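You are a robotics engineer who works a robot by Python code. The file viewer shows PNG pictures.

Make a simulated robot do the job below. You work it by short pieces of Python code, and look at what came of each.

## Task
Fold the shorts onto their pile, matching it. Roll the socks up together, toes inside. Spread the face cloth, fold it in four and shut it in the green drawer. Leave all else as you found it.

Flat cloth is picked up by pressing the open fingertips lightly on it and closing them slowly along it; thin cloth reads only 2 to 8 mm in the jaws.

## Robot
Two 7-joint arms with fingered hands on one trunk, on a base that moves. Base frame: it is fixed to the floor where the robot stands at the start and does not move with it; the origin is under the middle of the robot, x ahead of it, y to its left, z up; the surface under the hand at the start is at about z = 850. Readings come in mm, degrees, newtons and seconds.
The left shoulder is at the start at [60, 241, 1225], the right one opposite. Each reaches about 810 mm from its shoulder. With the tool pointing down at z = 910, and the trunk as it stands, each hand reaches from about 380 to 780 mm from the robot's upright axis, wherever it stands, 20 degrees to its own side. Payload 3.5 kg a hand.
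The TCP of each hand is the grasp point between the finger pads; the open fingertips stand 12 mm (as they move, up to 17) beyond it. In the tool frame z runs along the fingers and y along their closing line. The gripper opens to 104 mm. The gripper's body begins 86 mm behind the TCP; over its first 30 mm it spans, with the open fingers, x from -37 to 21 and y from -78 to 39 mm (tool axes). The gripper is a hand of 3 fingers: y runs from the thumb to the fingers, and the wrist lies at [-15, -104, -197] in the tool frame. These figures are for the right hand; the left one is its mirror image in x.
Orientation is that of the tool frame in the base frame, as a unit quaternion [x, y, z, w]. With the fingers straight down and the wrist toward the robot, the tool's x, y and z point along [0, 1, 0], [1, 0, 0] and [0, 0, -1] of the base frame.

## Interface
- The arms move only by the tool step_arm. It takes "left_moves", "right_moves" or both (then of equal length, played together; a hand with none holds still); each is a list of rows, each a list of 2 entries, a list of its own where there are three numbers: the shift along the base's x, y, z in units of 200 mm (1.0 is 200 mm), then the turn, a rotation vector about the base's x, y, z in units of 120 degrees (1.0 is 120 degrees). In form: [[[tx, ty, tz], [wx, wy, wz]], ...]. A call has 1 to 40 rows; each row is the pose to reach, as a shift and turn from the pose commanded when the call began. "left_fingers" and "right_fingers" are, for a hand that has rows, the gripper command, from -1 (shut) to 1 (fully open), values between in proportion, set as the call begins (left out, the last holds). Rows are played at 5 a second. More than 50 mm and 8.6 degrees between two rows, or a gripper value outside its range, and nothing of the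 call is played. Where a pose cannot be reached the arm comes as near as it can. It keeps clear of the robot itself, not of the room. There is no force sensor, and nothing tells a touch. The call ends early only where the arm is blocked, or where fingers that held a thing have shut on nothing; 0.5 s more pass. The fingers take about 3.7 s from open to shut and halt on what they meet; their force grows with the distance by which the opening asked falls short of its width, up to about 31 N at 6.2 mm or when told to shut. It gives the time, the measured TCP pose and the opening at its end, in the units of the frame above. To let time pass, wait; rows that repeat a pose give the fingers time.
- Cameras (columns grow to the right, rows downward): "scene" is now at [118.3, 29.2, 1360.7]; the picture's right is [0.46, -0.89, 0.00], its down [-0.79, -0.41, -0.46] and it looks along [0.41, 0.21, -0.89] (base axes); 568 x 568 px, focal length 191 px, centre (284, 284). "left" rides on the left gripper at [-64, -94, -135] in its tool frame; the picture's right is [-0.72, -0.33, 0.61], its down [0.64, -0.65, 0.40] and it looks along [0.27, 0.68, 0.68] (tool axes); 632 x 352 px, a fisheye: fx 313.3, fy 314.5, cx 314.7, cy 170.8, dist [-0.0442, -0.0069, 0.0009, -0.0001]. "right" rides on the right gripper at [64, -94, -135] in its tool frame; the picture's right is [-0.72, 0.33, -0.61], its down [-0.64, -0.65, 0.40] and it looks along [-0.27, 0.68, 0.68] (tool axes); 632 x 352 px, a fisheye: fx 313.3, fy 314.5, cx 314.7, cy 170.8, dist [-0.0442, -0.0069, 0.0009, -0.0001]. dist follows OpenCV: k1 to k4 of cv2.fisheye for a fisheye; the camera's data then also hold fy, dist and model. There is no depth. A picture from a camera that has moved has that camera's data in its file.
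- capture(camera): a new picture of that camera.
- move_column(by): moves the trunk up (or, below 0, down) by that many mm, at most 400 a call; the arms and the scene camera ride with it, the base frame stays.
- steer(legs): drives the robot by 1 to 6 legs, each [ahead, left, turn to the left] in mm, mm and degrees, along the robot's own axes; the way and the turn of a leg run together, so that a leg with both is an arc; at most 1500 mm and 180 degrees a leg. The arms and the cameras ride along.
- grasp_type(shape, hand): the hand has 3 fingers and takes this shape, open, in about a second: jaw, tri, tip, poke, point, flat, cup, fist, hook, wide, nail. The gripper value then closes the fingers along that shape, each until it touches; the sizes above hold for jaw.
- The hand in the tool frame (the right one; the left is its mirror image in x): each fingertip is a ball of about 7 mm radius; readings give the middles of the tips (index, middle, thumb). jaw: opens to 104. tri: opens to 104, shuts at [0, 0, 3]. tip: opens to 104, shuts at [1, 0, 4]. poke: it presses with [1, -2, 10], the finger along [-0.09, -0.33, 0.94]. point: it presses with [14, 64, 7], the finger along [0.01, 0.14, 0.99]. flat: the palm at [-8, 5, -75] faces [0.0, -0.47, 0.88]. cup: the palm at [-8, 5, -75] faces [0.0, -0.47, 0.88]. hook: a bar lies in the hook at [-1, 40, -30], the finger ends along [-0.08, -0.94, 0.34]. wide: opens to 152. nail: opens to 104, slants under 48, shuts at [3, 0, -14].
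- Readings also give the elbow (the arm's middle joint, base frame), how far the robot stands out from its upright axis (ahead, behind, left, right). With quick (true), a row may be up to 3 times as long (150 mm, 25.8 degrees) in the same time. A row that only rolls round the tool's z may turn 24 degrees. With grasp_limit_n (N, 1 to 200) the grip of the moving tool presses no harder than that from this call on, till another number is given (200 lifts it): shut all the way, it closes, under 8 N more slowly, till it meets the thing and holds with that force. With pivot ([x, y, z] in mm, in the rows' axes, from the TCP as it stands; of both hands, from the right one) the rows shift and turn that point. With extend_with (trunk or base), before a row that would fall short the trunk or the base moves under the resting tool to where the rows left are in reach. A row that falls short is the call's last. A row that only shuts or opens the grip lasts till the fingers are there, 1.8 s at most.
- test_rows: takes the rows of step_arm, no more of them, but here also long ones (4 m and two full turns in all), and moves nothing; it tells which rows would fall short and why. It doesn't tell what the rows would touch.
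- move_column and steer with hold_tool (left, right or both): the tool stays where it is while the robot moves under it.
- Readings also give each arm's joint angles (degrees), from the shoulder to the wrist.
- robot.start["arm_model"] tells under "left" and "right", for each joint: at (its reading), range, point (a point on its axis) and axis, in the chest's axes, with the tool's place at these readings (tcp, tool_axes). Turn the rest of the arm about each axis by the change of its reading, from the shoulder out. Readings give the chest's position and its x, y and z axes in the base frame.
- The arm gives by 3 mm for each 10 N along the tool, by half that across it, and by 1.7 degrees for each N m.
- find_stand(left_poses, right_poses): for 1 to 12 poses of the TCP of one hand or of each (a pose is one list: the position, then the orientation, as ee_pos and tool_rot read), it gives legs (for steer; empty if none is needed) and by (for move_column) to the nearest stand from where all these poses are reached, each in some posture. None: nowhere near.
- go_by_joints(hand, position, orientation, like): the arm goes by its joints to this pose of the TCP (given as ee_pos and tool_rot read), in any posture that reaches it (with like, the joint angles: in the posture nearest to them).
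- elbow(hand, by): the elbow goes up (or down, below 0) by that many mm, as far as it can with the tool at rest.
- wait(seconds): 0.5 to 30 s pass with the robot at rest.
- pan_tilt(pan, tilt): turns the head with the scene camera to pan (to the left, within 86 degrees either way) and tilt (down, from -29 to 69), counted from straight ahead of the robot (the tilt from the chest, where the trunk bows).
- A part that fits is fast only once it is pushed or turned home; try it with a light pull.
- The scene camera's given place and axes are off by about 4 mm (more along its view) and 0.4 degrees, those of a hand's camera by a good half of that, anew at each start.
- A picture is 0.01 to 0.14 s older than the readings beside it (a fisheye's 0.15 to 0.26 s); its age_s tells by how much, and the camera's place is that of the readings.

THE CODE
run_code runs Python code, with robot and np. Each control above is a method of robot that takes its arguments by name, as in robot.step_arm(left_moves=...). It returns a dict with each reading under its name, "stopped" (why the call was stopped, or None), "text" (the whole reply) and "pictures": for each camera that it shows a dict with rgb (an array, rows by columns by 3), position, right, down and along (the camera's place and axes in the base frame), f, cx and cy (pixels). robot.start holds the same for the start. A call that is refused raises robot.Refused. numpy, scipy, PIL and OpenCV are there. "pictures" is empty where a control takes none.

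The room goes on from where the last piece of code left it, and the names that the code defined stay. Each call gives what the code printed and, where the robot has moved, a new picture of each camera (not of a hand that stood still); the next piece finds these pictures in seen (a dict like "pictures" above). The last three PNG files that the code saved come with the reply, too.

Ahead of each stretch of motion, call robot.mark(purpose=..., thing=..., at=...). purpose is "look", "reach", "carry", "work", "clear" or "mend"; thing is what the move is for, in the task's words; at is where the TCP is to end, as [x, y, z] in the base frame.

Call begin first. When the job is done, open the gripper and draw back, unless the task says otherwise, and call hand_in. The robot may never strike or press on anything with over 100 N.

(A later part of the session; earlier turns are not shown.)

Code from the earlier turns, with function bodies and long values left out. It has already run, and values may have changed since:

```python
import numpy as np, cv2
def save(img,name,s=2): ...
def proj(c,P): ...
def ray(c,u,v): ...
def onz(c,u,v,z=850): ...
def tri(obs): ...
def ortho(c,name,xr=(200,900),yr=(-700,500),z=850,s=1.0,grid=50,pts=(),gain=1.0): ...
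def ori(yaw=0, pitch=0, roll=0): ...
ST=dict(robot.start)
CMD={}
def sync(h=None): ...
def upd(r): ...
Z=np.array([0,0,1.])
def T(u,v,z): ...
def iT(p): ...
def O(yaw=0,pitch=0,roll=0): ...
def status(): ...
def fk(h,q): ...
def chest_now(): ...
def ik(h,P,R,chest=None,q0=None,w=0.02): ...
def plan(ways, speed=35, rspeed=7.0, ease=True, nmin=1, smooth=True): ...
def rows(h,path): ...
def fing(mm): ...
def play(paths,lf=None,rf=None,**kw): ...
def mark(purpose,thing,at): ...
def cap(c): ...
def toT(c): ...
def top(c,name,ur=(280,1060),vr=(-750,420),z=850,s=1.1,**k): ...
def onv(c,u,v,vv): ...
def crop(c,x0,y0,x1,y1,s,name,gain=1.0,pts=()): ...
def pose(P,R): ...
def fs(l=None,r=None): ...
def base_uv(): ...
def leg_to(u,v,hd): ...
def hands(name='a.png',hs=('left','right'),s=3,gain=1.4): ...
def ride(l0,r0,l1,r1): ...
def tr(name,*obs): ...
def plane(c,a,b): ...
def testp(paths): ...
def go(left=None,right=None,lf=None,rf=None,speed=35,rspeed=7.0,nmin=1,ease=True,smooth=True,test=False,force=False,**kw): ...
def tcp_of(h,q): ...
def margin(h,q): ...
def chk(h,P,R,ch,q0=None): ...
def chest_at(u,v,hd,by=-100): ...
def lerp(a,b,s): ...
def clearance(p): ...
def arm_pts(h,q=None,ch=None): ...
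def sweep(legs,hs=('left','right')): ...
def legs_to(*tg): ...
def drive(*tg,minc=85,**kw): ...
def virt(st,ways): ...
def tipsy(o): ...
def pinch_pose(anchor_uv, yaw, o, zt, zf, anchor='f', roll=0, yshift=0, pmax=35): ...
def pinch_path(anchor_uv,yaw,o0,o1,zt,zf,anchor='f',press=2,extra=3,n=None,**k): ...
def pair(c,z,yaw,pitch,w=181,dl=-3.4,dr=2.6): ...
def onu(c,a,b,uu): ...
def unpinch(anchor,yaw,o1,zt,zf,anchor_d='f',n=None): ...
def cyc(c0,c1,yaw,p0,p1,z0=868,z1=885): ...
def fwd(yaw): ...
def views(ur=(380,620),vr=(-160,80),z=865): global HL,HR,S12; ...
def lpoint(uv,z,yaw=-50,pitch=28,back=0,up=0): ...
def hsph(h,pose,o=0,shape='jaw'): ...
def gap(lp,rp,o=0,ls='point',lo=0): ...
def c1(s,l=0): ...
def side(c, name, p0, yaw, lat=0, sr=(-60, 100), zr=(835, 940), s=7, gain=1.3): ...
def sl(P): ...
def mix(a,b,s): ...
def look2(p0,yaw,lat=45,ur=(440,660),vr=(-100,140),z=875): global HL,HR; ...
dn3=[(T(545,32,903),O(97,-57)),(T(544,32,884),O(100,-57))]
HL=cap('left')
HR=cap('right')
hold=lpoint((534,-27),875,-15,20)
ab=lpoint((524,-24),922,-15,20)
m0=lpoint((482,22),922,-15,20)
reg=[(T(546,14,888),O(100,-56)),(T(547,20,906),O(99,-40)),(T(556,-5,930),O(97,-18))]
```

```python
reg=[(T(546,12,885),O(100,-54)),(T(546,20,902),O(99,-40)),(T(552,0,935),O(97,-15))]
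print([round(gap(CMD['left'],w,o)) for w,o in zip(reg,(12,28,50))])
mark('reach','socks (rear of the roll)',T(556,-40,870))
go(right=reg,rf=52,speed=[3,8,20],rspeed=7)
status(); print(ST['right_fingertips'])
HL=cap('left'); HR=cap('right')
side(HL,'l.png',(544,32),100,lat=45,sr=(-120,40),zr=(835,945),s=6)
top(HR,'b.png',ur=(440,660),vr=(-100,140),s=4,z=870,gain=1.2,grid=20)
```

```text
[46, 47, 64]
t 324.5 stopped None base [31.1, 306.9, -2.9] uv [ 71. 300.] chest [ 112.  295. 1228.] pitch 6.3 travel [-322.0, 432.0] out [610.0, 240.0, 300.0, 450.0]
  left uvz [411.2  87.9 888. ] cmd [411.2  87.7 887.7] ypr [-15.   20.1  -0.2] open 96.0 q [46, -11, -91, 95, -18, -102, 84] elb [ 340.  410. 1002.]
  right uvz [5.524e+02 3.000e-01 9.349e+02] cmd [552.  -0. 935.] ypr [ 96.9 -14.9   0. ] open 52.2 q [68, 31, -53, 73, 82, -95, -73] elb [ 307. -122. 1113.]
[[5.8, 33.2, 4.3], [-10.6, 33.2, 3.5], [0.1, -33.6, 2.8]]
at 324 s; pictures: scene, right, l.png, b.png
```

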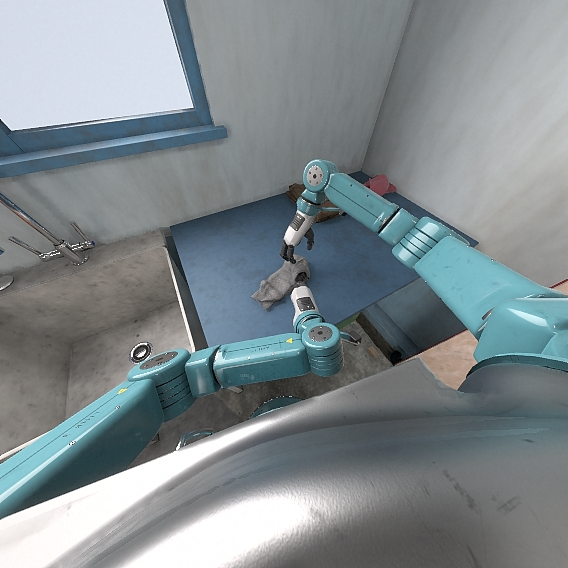

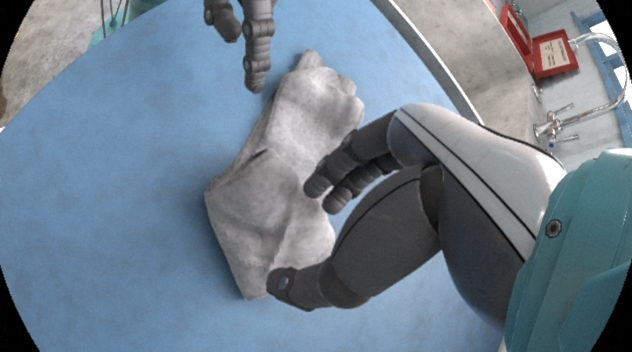

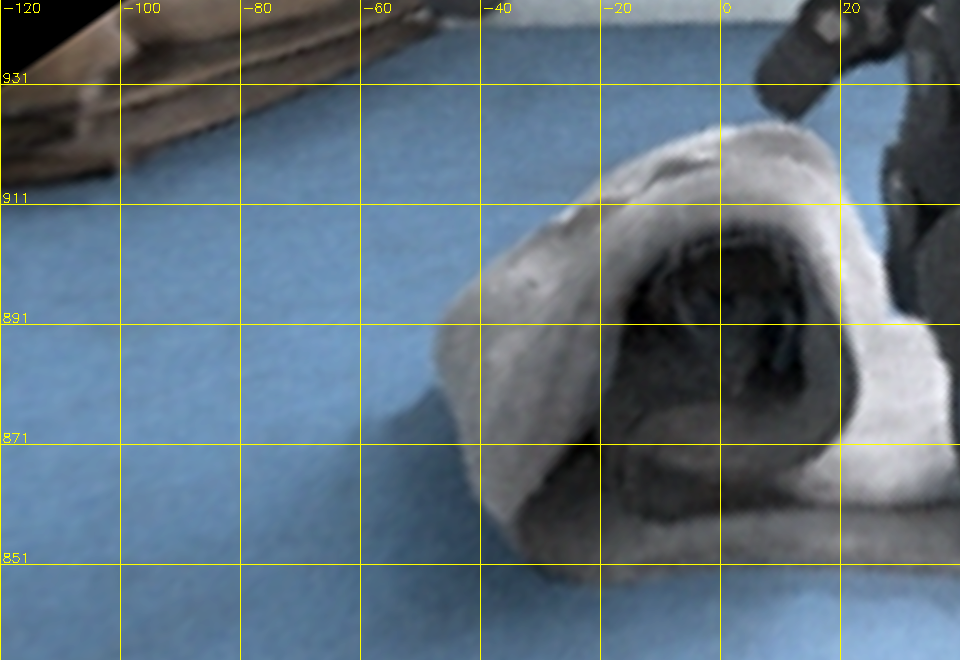

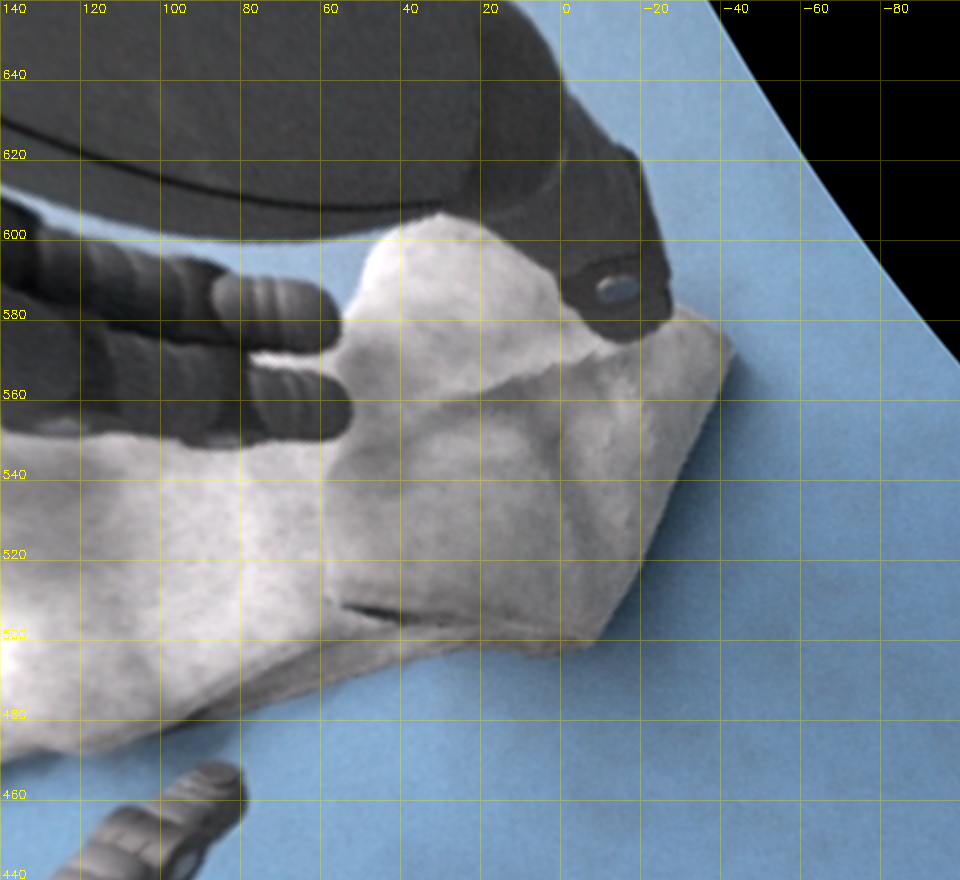

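```python
S=cap('scene'); crop(S,235,230,335,320,10,'s.png',1.3)
top(S,'c.png',ur=(420,660),vr=(-100,240),s=3,z=858,gain=1.2,grid=20)
crop(HR,170,30,430,330,3.5,'r.png',1.3)
```

```text
at 324 s; pictures: s.png, c.png, r.png
```

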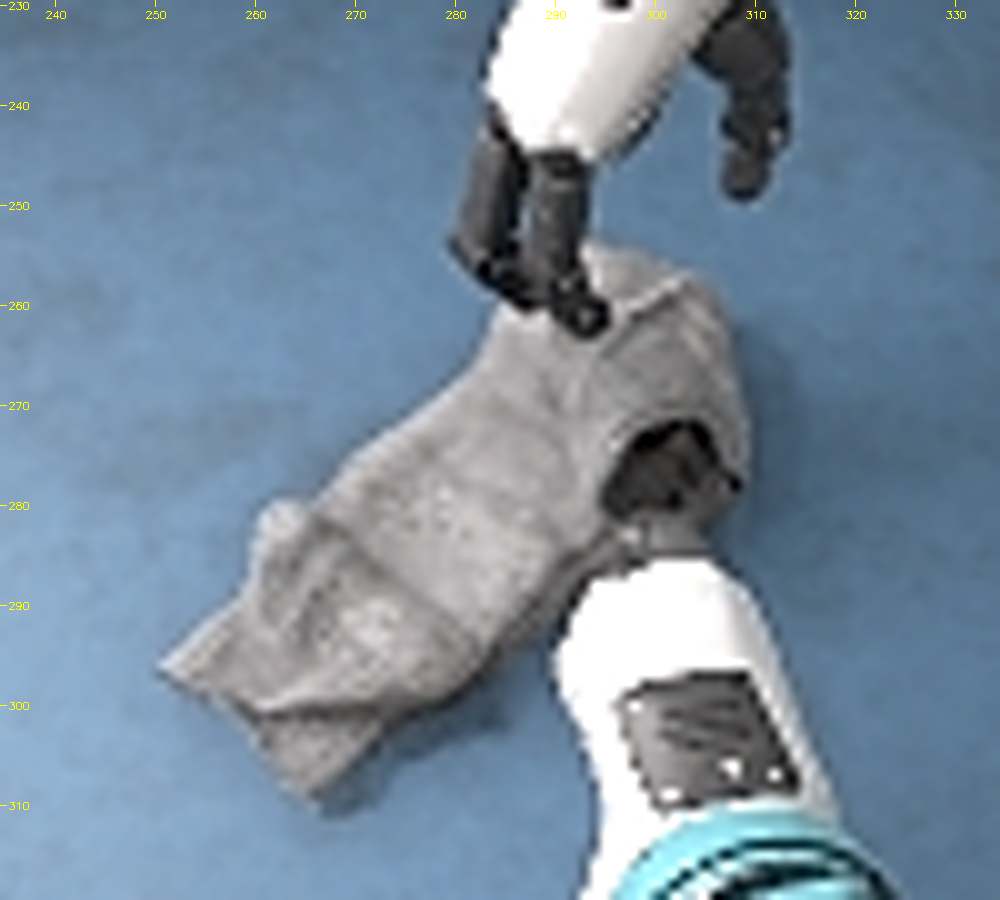

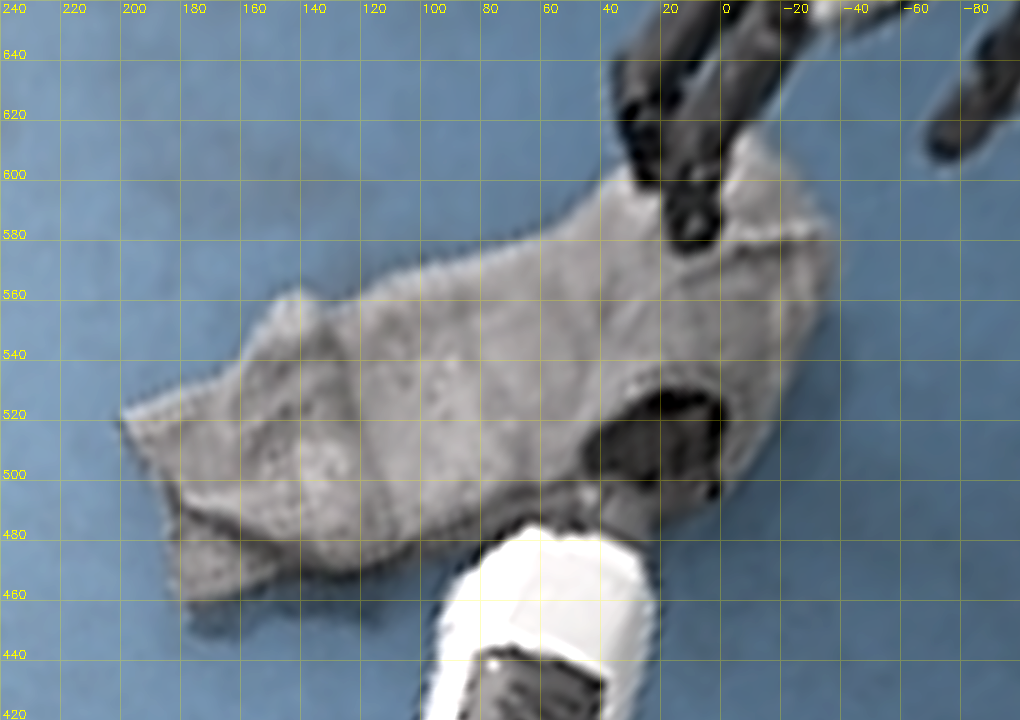

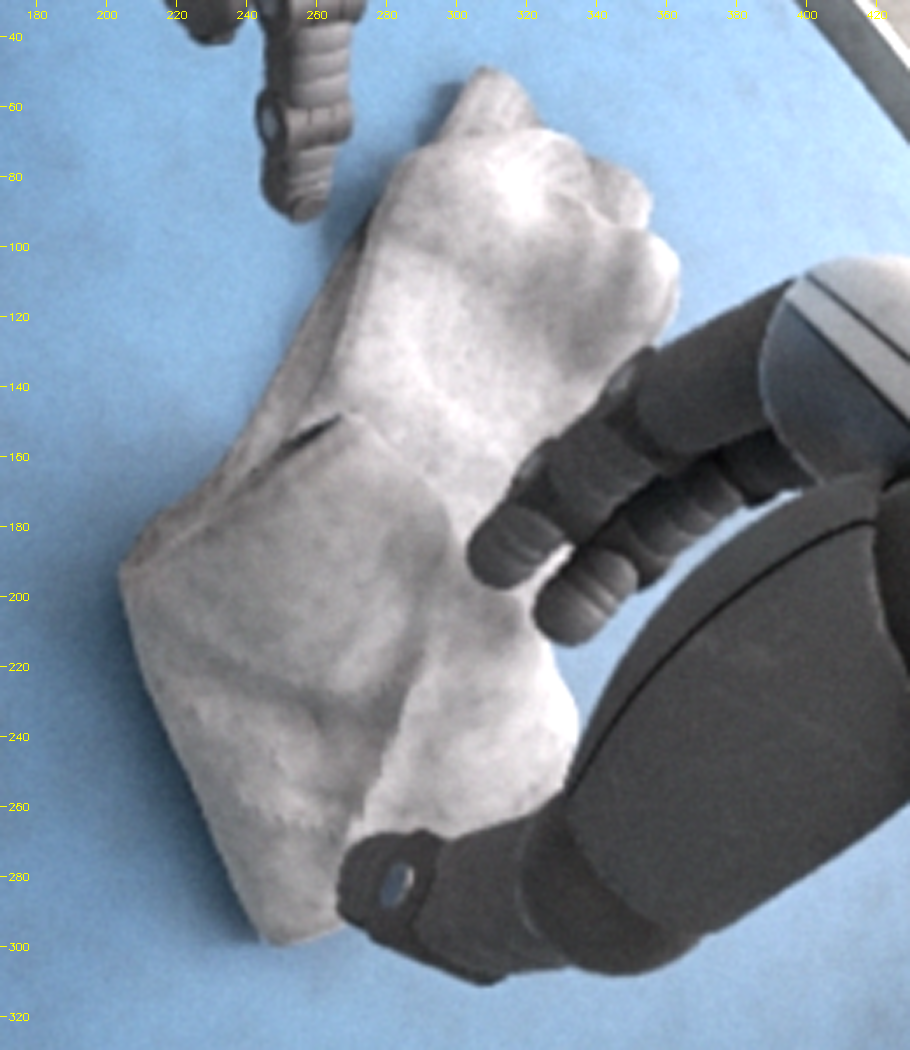

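```python
A=(546,11); y=76
g4=pinch_pose(A,y,48,852,868)
path=pinch_path(A,y,48,6,852,868,n=8,pmax=33,press=1.5,extra=3)
flip4=[(T(543,2,895),O(80,12)),(T(538,18,922),O(90,-18)),(T(530,55,926),O(102,-48)),(T(522,85,908),O(112,-56)),(T(520,90,888),O(114,-57))]
go(right=[(g4[0]+40*Z,g4[1]),g4,path[-1]]+flip4,test=True)
l1=lpoint((430,105),903,-15,20); print([round(gap(CMD['left'],b)) for b in flip4],[round(gap(l1,b)) for b in flip4]); go(left=[l1],test=True)
```

```text
28 rows; every row is in reach
[65, 53, 39, 36, 18] [121, 101, 68, 53, 47]
2 rows; left hand would fall short: row 1, 2 (row 1: the arm would meet the robot's body; short by 15.0 mm and 0.0 degrees; the last pose is in reach with the trunk moved by 100.0 mm; with extend_with the robot looks for a place from which the rows are in reach)
at 324 s; pictures: scene
```

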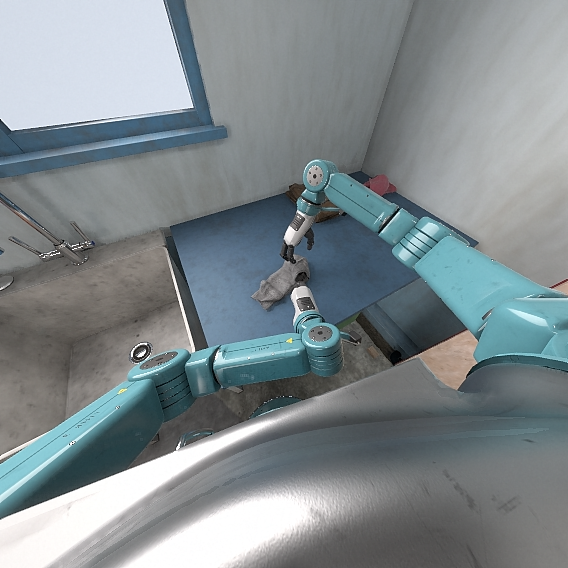

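```python
mark('reach','socks (rear of the roll)',g4[0])
go(right=[(g4[0]+52*Z-3*fwd(y),g4[1]),g4],rf=48,speed=[22,13])
play({'right':path},rf=0)
print(ST['right_fingertips'])
HL=cap('left'); side(HL,'l0.png',(544,32),100,lat=45,sr=(-120,40),zr=(835,945),s=5)
assert ST['right_fingertips'][2][1]<-7
mark('work','socks (third half turn)',T(540,40,888))
up4=[(T(544,-12,892),O(78,14)),(T(545,-30,916),O(82,-14)),(T(546,-24,928),O(88,-42))]
go(right=up4,speed=18,rspeed=6.5)
status(); print(ST['right_fingertips'])
HL=cap('left'); HR=cap('right')
side(HL,'l.png',(544,32),100,lat=45,sr=(-120,60),zr=(835,965),s=5)
top(HR,'b.png',ur=(440,660),vr=(-100,180),s=3.5,z=858,gain=1.2,grid=20)
```

```text
[[7.7, 2.6, 4.1], [-10.2, 3.3, 3.6], [-0.6, -10.4, 4.0]]
t 333.9 stopped None base [31.1, 306.9, -2.9] uv [ 71. 300.] chest [ 112.  294. 1228.] pitch 6.3 travel [-322.0, 432.0] out [580.0, 240.0, 300.0, 440.0]
  left uvz [411.   87.6 888.1] cmd [411.2  87.7 887.7] ypr [-15.   20.1  -0.2] open 96.0 q [46, -11, -91, 95, -18, -102, 84] elb [ 341.  410. 1001.]
  right uvz [546.5 -24.2 927.8] cmd [546. -24. 928.] ypr [ 87.6 -41.8  -0.1] open 0.0 q [72, 28, -66, 80, 63, -100, -53] elb [ 321. -109. 1122.]
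[[6.1, 2.0, 4.1], [-10.7, 2.4, 4.4], [-2.6, -8.4, 3.8]]
at 334 s; pictures: scene, right, l0.png, l.png, b.png
```

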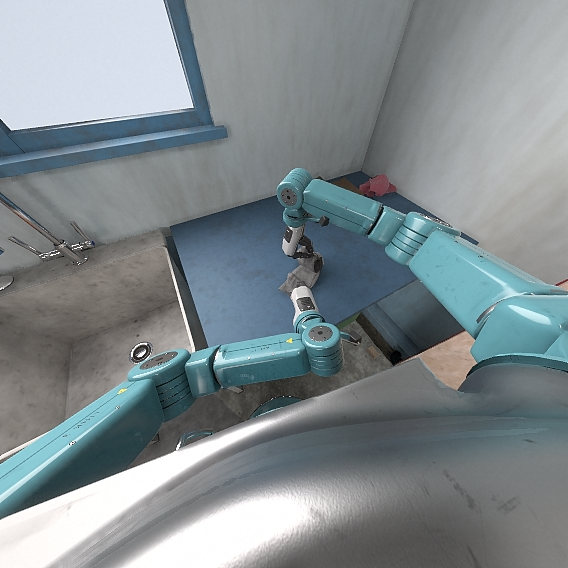

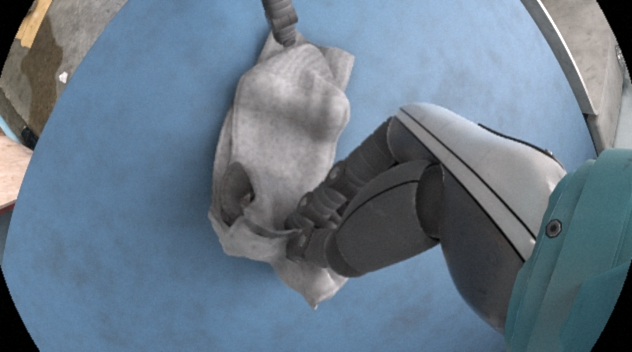

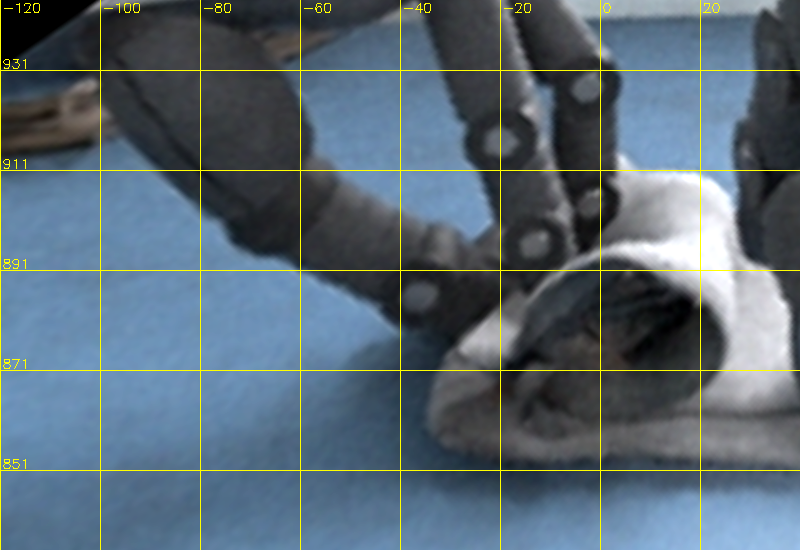

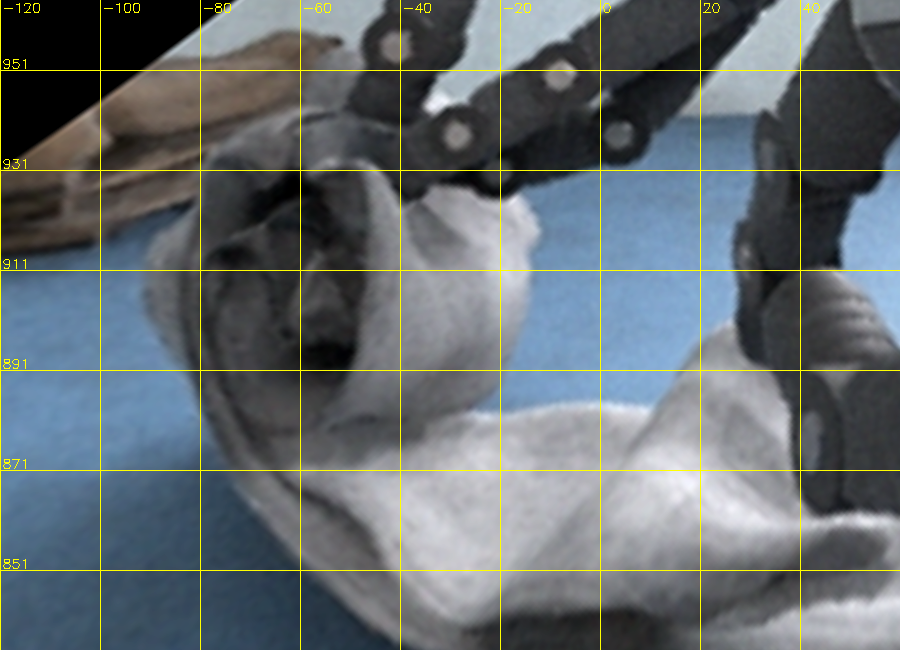

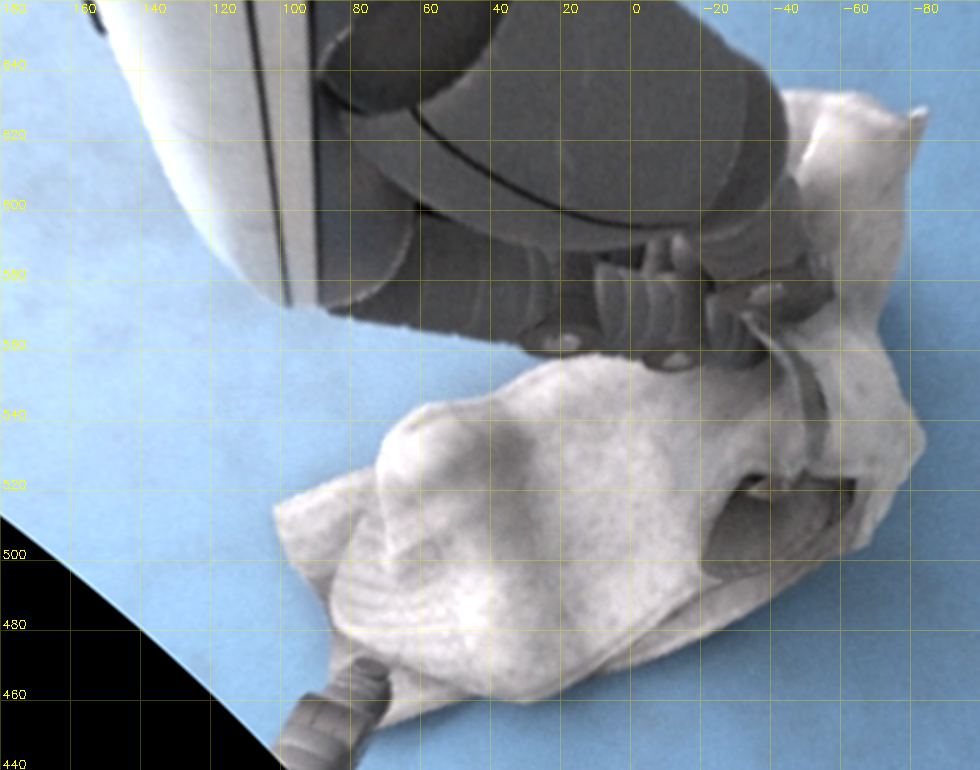

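```python
fw4=[(T(533,4,928),O(100,-50)),(T(516,30,912),O(110,-56)),(T(511,30,893),O(114,-57))]
for uv,z,ly,lp_ in [((405,70),890,-15,0),((400,50),890,-15,-5),((400,60),885,-25,0),((390,70),890,-20,-8)]:
    l1=lpoint(uv,z,ly,lp_); lw=[mix(CMD['left'],l1,s) for s in (.6,1,1)]
    print(uv,[round(gap(a,b)) for a,b in zip(lw,fw4)],end=' '); go(left=lw,right=fw4,test=True)
```

```text
(405, 70) [71, 53, 36] 5 rows; every row is in reach
(400, 50) [73, 38, 23] 6 rows; every row is in reach
(400, 60) [75, 53, 37] 5 rows; every row is in reach
(390, 70) [76, 44, 31] 6 rows; every row is in reach
at 334 s; pictures: scene
```

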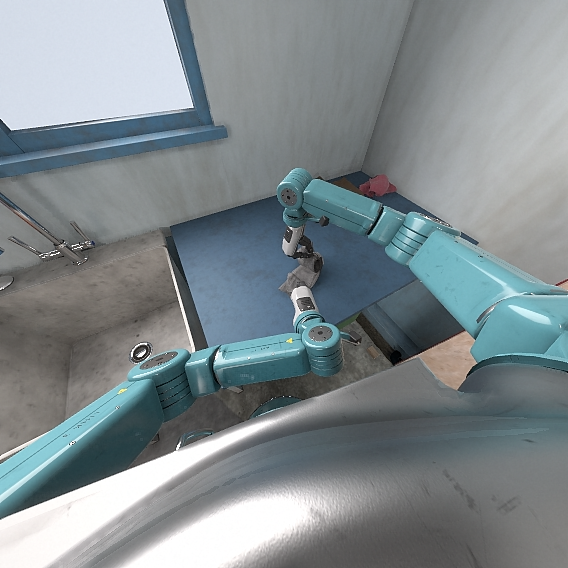

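```python
l1=lpoint((405,70),890,-15,0); lw=[mix(CMD['left'],l1,s) for s in (.6,1,1)]
fw4[-1]=(T(511,30,896),O(114,-57))
mark('work','socks (third half turn)',fw4[-1][0])
go(left=lw,right=fw4,speed=[16,14,9],rspeed=6)
status(); print(ST['right_fingertips'])
HL=cap('left'); HR=cap('right')
side(HL,'l.png',(511,30),113,lat=45,sr=(-100,90),zr=(835,945),s=5)
top(HR,'b.png',ur=(420,640),vr=(-100,180),s=3.5,z=865,gain=1.2,grid=20)
```

```text
t 336.8 stopped None base [31.1, 306.9, -2.9] uv [ 71. 300.] chest [ 112.  294. 1229.] pitch 6.3 travel [-322.0, 432.0] out [500.0, 240.0, 300.0, 410.0]
  left uvz [347.3 100.4 897.2] cmd [346.8 100.1 897. ] ypr [-15.    0.2   0. ] open 96.0 q [53, -14, -90, 101, 10, -112, 90] elb [ 362.  391. 1031.]
  right uvz [511.2  30.8 895.9] cmd [511.  30. 896.] ypr [113.2 -56.6  -0.5] open 0.0 q [69, 25, -81, 98, 49, -102, -55] elb [ 320.  -94. 1100.]
[[6.1, 2.0, 4.1], [-10.7, 2.4, 4.4], [-2.6, -8.4, 3.8]]
at 338 s; pictures: scene, right, left, l.png, b.png
```

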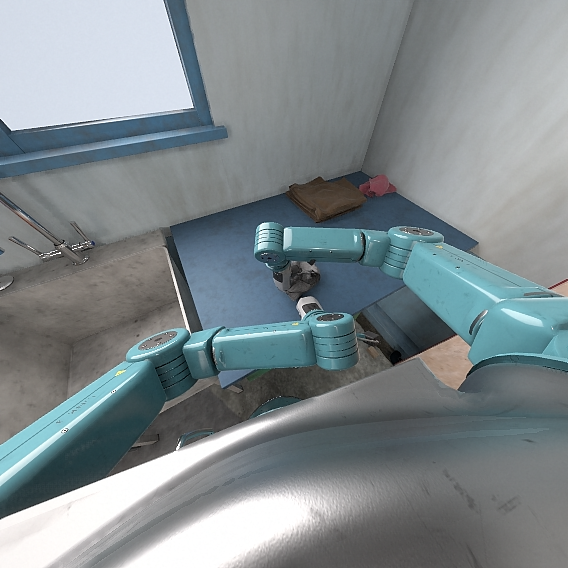

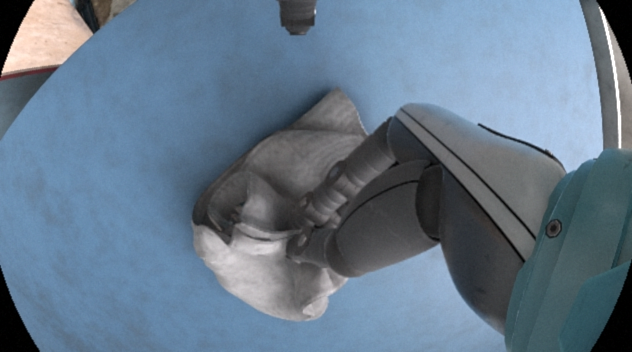

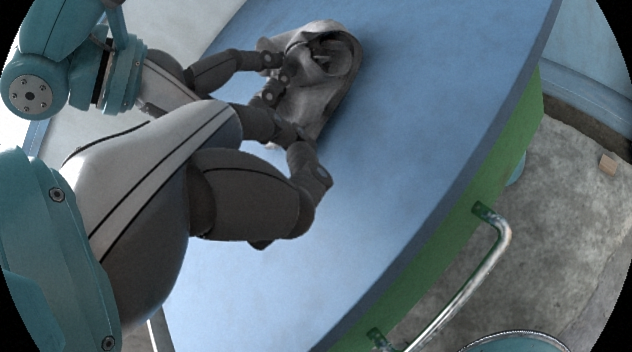

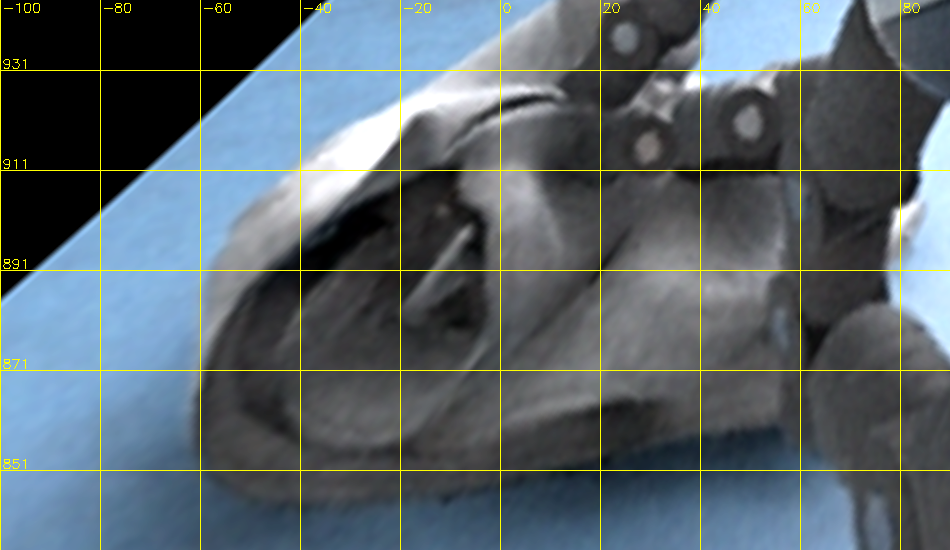

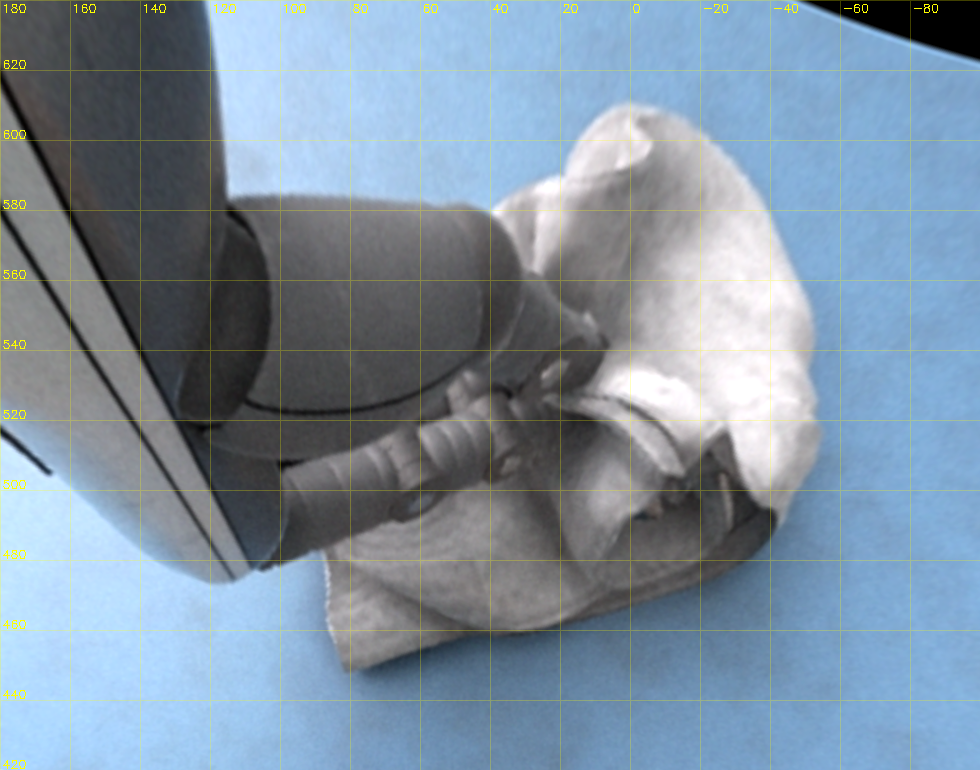

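```python
reg=[(T(511,31,900),O(114,-50)),(T(509,36,912),O(113,-42)),(T(516,20,945),O(110,-15))]
print([round(gap(CMD['left'],w,o)) for w,o in zip(reg,(25,40,55))])
mark('reach','socks (rear of the roll)',T(530,-20,872))
go(right=reg,rf=60,speed=[0.9,6,20],rspeed=7)
status(); print(ST['right_fingertips'])
HL=cap('left'); HR=cap('right'); S=cap('scene')
side(HL,'l.png',(511,30),113,lat=45,sr=(-100,90),zr=(835,945),s=5)
top(HR,'b.png',ur=(420,640),vr=(-100,180),s=3.5,z=865,gain=1.2,grid=20)
top(S,'c.png',ur=(420,640),vr=(-100,180),s=3.5,z=865,gain=1.2,grid=20)
```

```text
[54, 58, 76]
t 341.6 stopped None base [31.1, 306.9, -2.9] uv [ 71. 300.] chest [ 112.  295. 1229.] pitch 6.3 travel [-322.0, 432.0] out [580.0, 240.0, 300.0, 470.0]
  left uvz [347.3 100.5 897.2] cmd [346.8 100.1 897. ] ypr [-15.    0.2  -0.2] open 96.0 q [53, -14, -90, 101, 10, -112, 90] elb [ 362.  391. 1031.]
  right uvz [516.2  19.7 945.1] cmd [516.  20. 945.] ypr [109.8 -14.8   0. ] open 59.2 q [68, 34, -57, 84, 87, -98, -76] elb [ 296. -136. 1116.]
[[6.8, 36.6, 4.9], [-10.9, 38.6, 4.3], [0.8, -38.3, 2.9]]
at 342 s; pictures: scene, right, l.png, b.png, c.png
```

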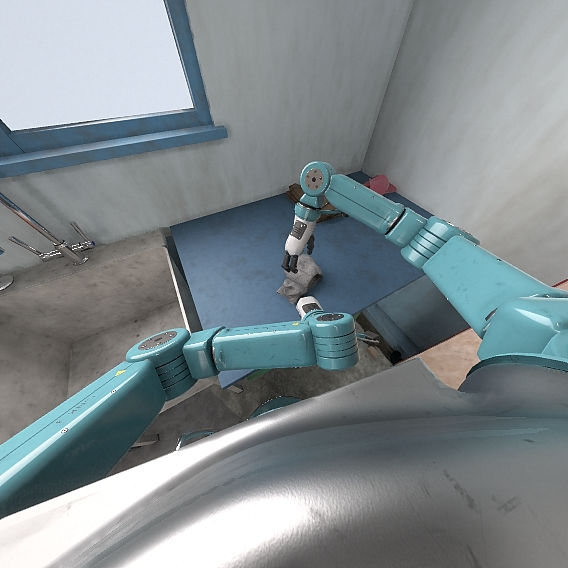

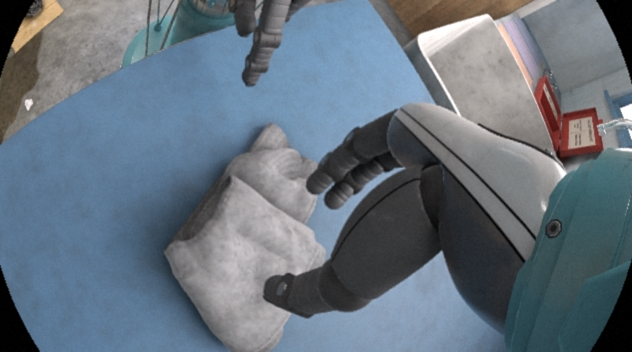

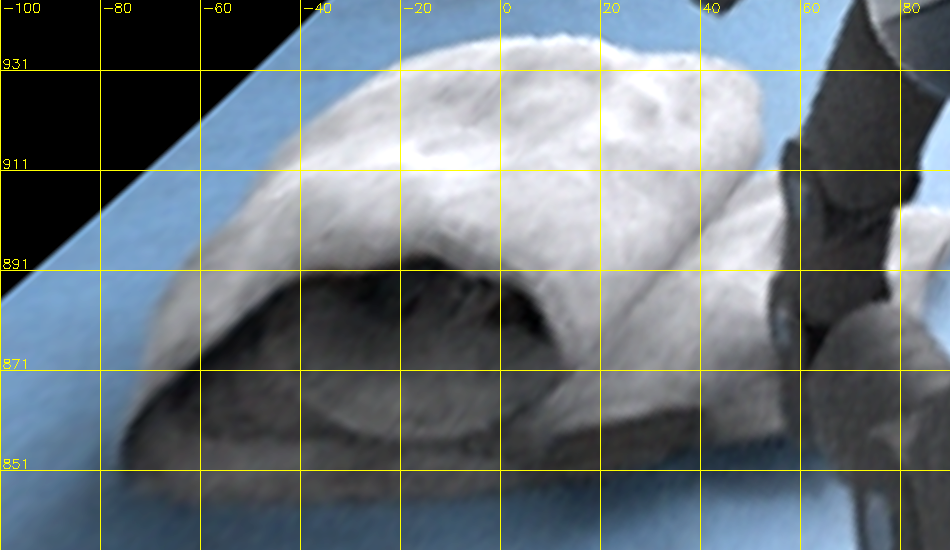

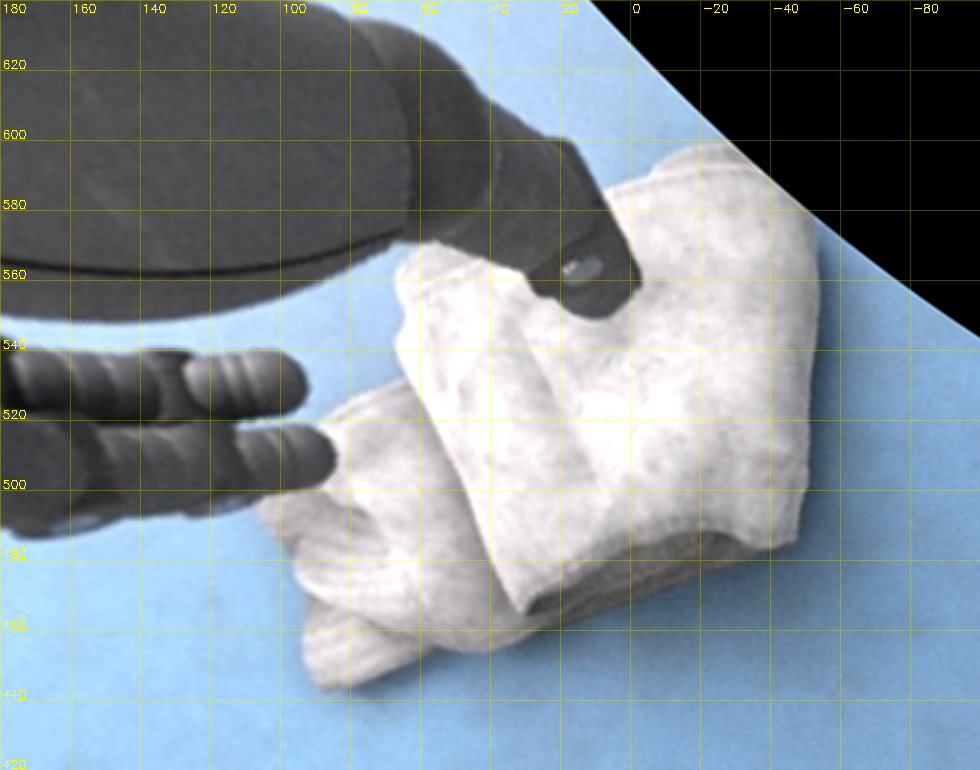

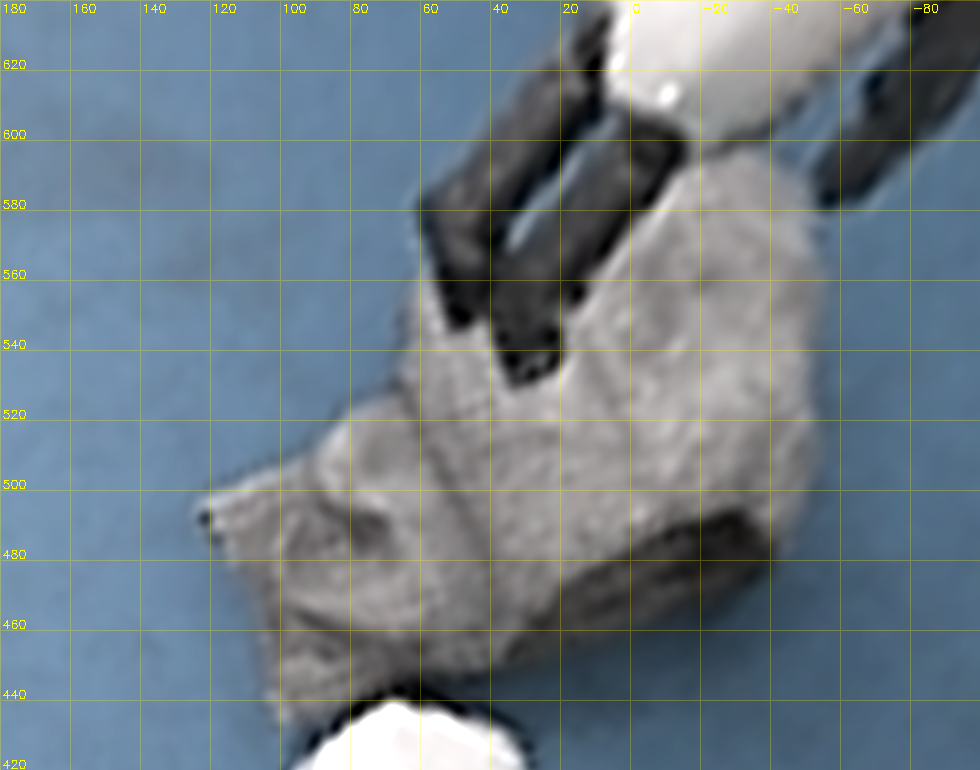

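```python
def fpose(uv,zc,yaw,p,o,yshift=0):
    # the middle of the finger tips stands at (uv, zc)
    R=O(yaw,p); yf,yt=tipsy(o); return T(*uv,zc)-R.apply([0,yf+yshift,4.1]),R
def along(uv,yaw,d,lat=0):
    a=np.radians(yaw); return (uv[0]+d*np.cos(a)-lat*np.sin(a),uv[1]+d*np.sin(a)+lat*np.cos(a))
F0=(520,51); y=108
ap=[fpose(along(F0,y,22),905,y,-35,40),fpose(along(F0,y,10),874,y,-45,36),fpose(along(F0,y,-6),869,y,-45,34)]
cl=[fpose(along(F0,y,-6),869,y,-45,34+(6-34)*min(1,(i+1)/6),yshift=-3*min(1,(i+1)/6)**4) for i in range(9)]
pull=[fpose(along(F0,y,-25),880,y,-54,3),fpose(along(F0,y,-66),880,y-4,-58,3)]
for ly in (-15,-25,-35):
  for lp_ in (20,10):
    pin=lpoint((468,72),855,ly,lp_)
    print(ly,lp_,[round(gap(pin,b,o)) for b,o in zip(ap+[cl[-1]]+pull,(40,36,34,6,6,6))],end=' ')
    go(left=[lpoint((460,72),895,ly,lp_)]+[pin]*5,right=ap+[cl[-1]]+pull,test=True)
```

```text
-15 20 [39, 25, 24, 22, 27, 38] 9 rows; every row is in reach
-15 10 [32, 23, 22, 21, 24, 33] 9 rows; every row is in reach
-25 20 [38, 25, 24, 22, 27, 38] 10 rows; every row is in reach
-25 10 [31, 22, 22, 21, 23, 33] 9 rows; every row is in reach
-35 20 [36, 24, 24, 21, 26, 37] 11 rows; every row is in reach
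-35 10 [24, 18, 22, 17, 22, 32] 10 rows; every row is in reach
at 342 s; pictures: scene
```

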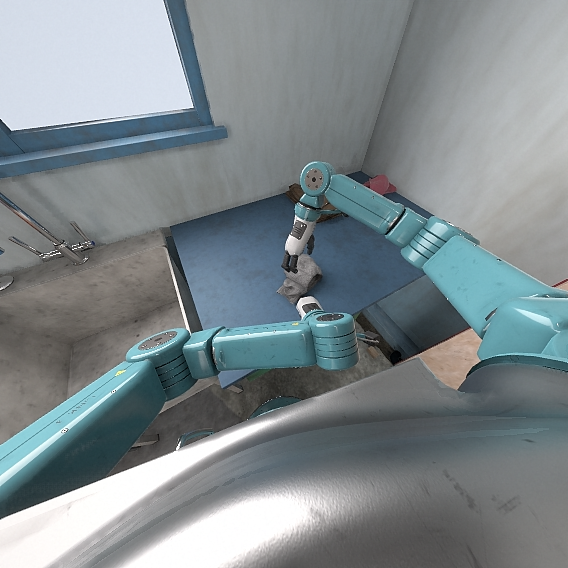

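```python
pin=lpoint((475,84),854.5,-15,12)
print([round(gap(pin,b,o)) for b,o in zip(ap+[cl[-1]]+pull,(40,36,34,6,6,6))])
mark('reach','socks (cuffs and front of the roll)',ap[-1][0])
go(left=[lpoint((462,84),897,-15,10),pin,pin],right=ap,rf=34,speed=[20,13,8])
status()
HL=cap('left'); side(HL,'l0.png',(511,30),110,lat=45,sr=(-110,70),zr=(835,945),s=5)
HR=cap('right'); crop(HR,150,80,430,352,3,'r.png',1.3)
```

```text
[26, 15, 16, 13, 17, 30]
t 344.0 stopped None base [31.1, 306.9, -2.9] uv [ 71. 300.] chest [ 112.  294. 1228.] pitch 6.3 travel [-322.0, 432.0] out [530.0, 240.0, 300.0, 420.0]
  left uvz [416.6 113.8 848.2] cmd [416.7 114.1 848. ] ypr [-15.1  11.8  -0.1] open 0.0 q [49, -6, -92, 96, -6, -99, 88] elb [ 362.  434. 1006.]
  right uvz [526.6  32.1 888.2] cmd [526.1  32.2 888.5] ypr [107.3 -44.6  -0.4] open 32.3 q [70, 26, -75, 90, 60, -96, -58] elb [ 320.  -98. 1105.]
at 344 s; pictures: scene, right, left, l0.png, r.png
```

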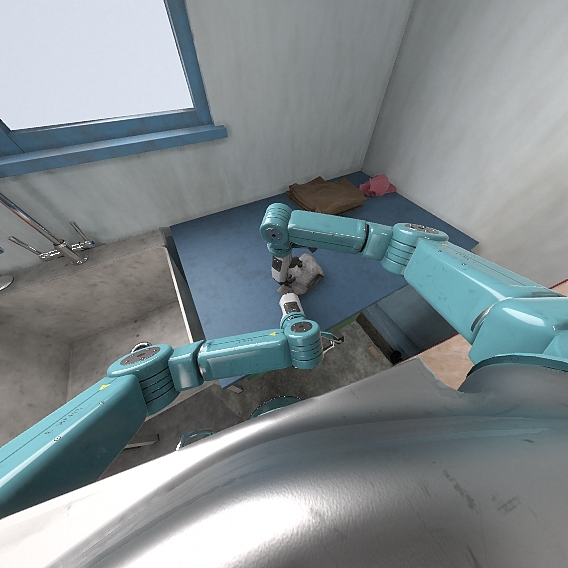

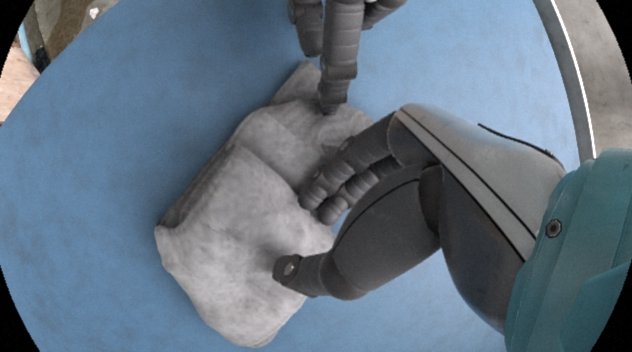

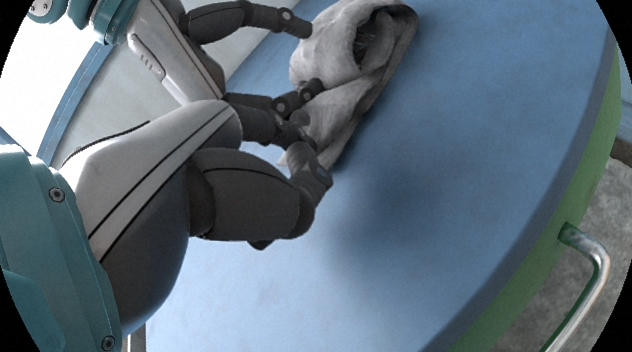

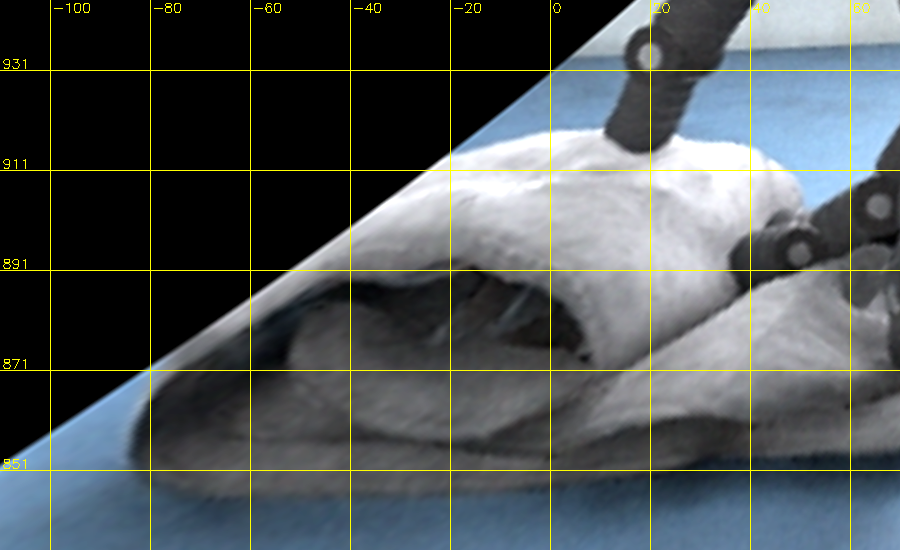

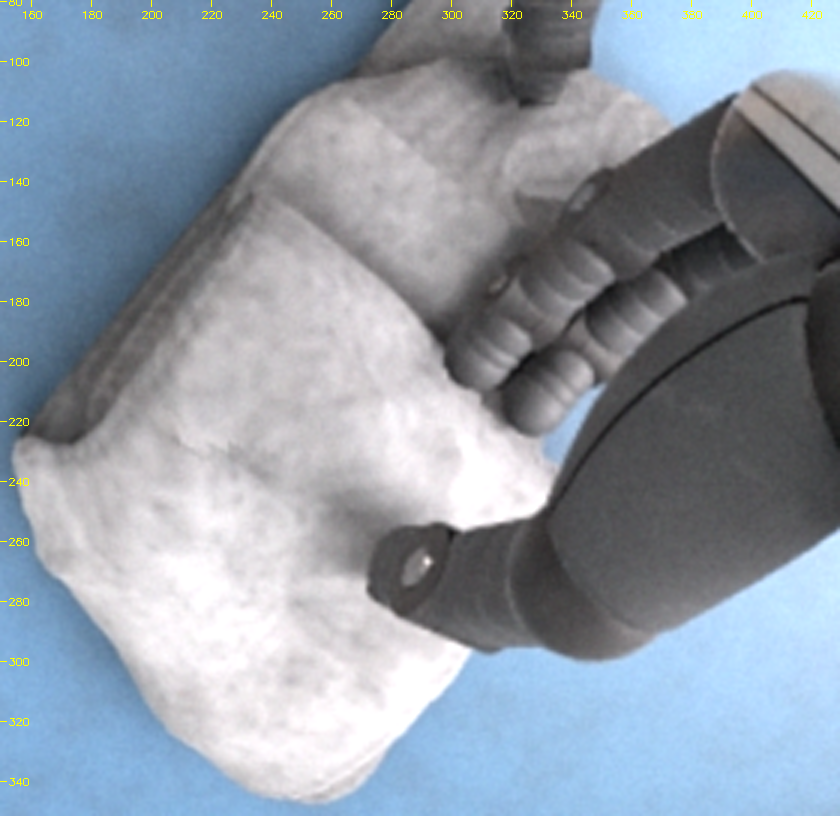

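```python
cl=[fpose(along(F0,y,-6-18*min(1,(i+1)/6)),869,y,-45,34+(6-34)*min(1,(i+1)/6),yshift=-3*min(1,(i+1)/6)**4) for i in range(9)]
play({'right':cl},rf=0)
status(); print(ST['right_fingertips'])
HL=cap('left'); side(HL,'l0.png',(511,30),110,lat=45,sr=(-110,70),zr=(835,945),s=5)
HR=cap('right'); crop(HR,150,80,430,352,3,'r.png',1.3)
```

```text
t 346.4 stopped None base [31.1, 306.9, -2.9] uv [ 71. 300.] chest [ 112.  294. 1228.] pitch 6.3 travel [-322.0, 432.0] out [530.0, 240.0, 300.0, 420.0]
  left uvz [416.5 113.7 848.2] cmd [416.7 114.1 848. ] ypr [-15.1  11.8  -0.1] open 96.0 q [49, -6, -92, 96, -6, -99, 88] elb [ 362.  434. 1006.]
  right uvz [528.5  26.9 876.4] cmd [527.9  26.6 876.5] ypr [107.3 -44.7  -0.4] open 0.0 q [69, 26, -76, 88, 59, -94, -59] elb [ 318.  -98. 1101.]
[[6.2, 4.1, 4.1], [-10.8, 1.4, 3.6], [0.0, -10.0, 4.4]]
at 347 s; pictures: scene, right, left, l0.png, r.png
```

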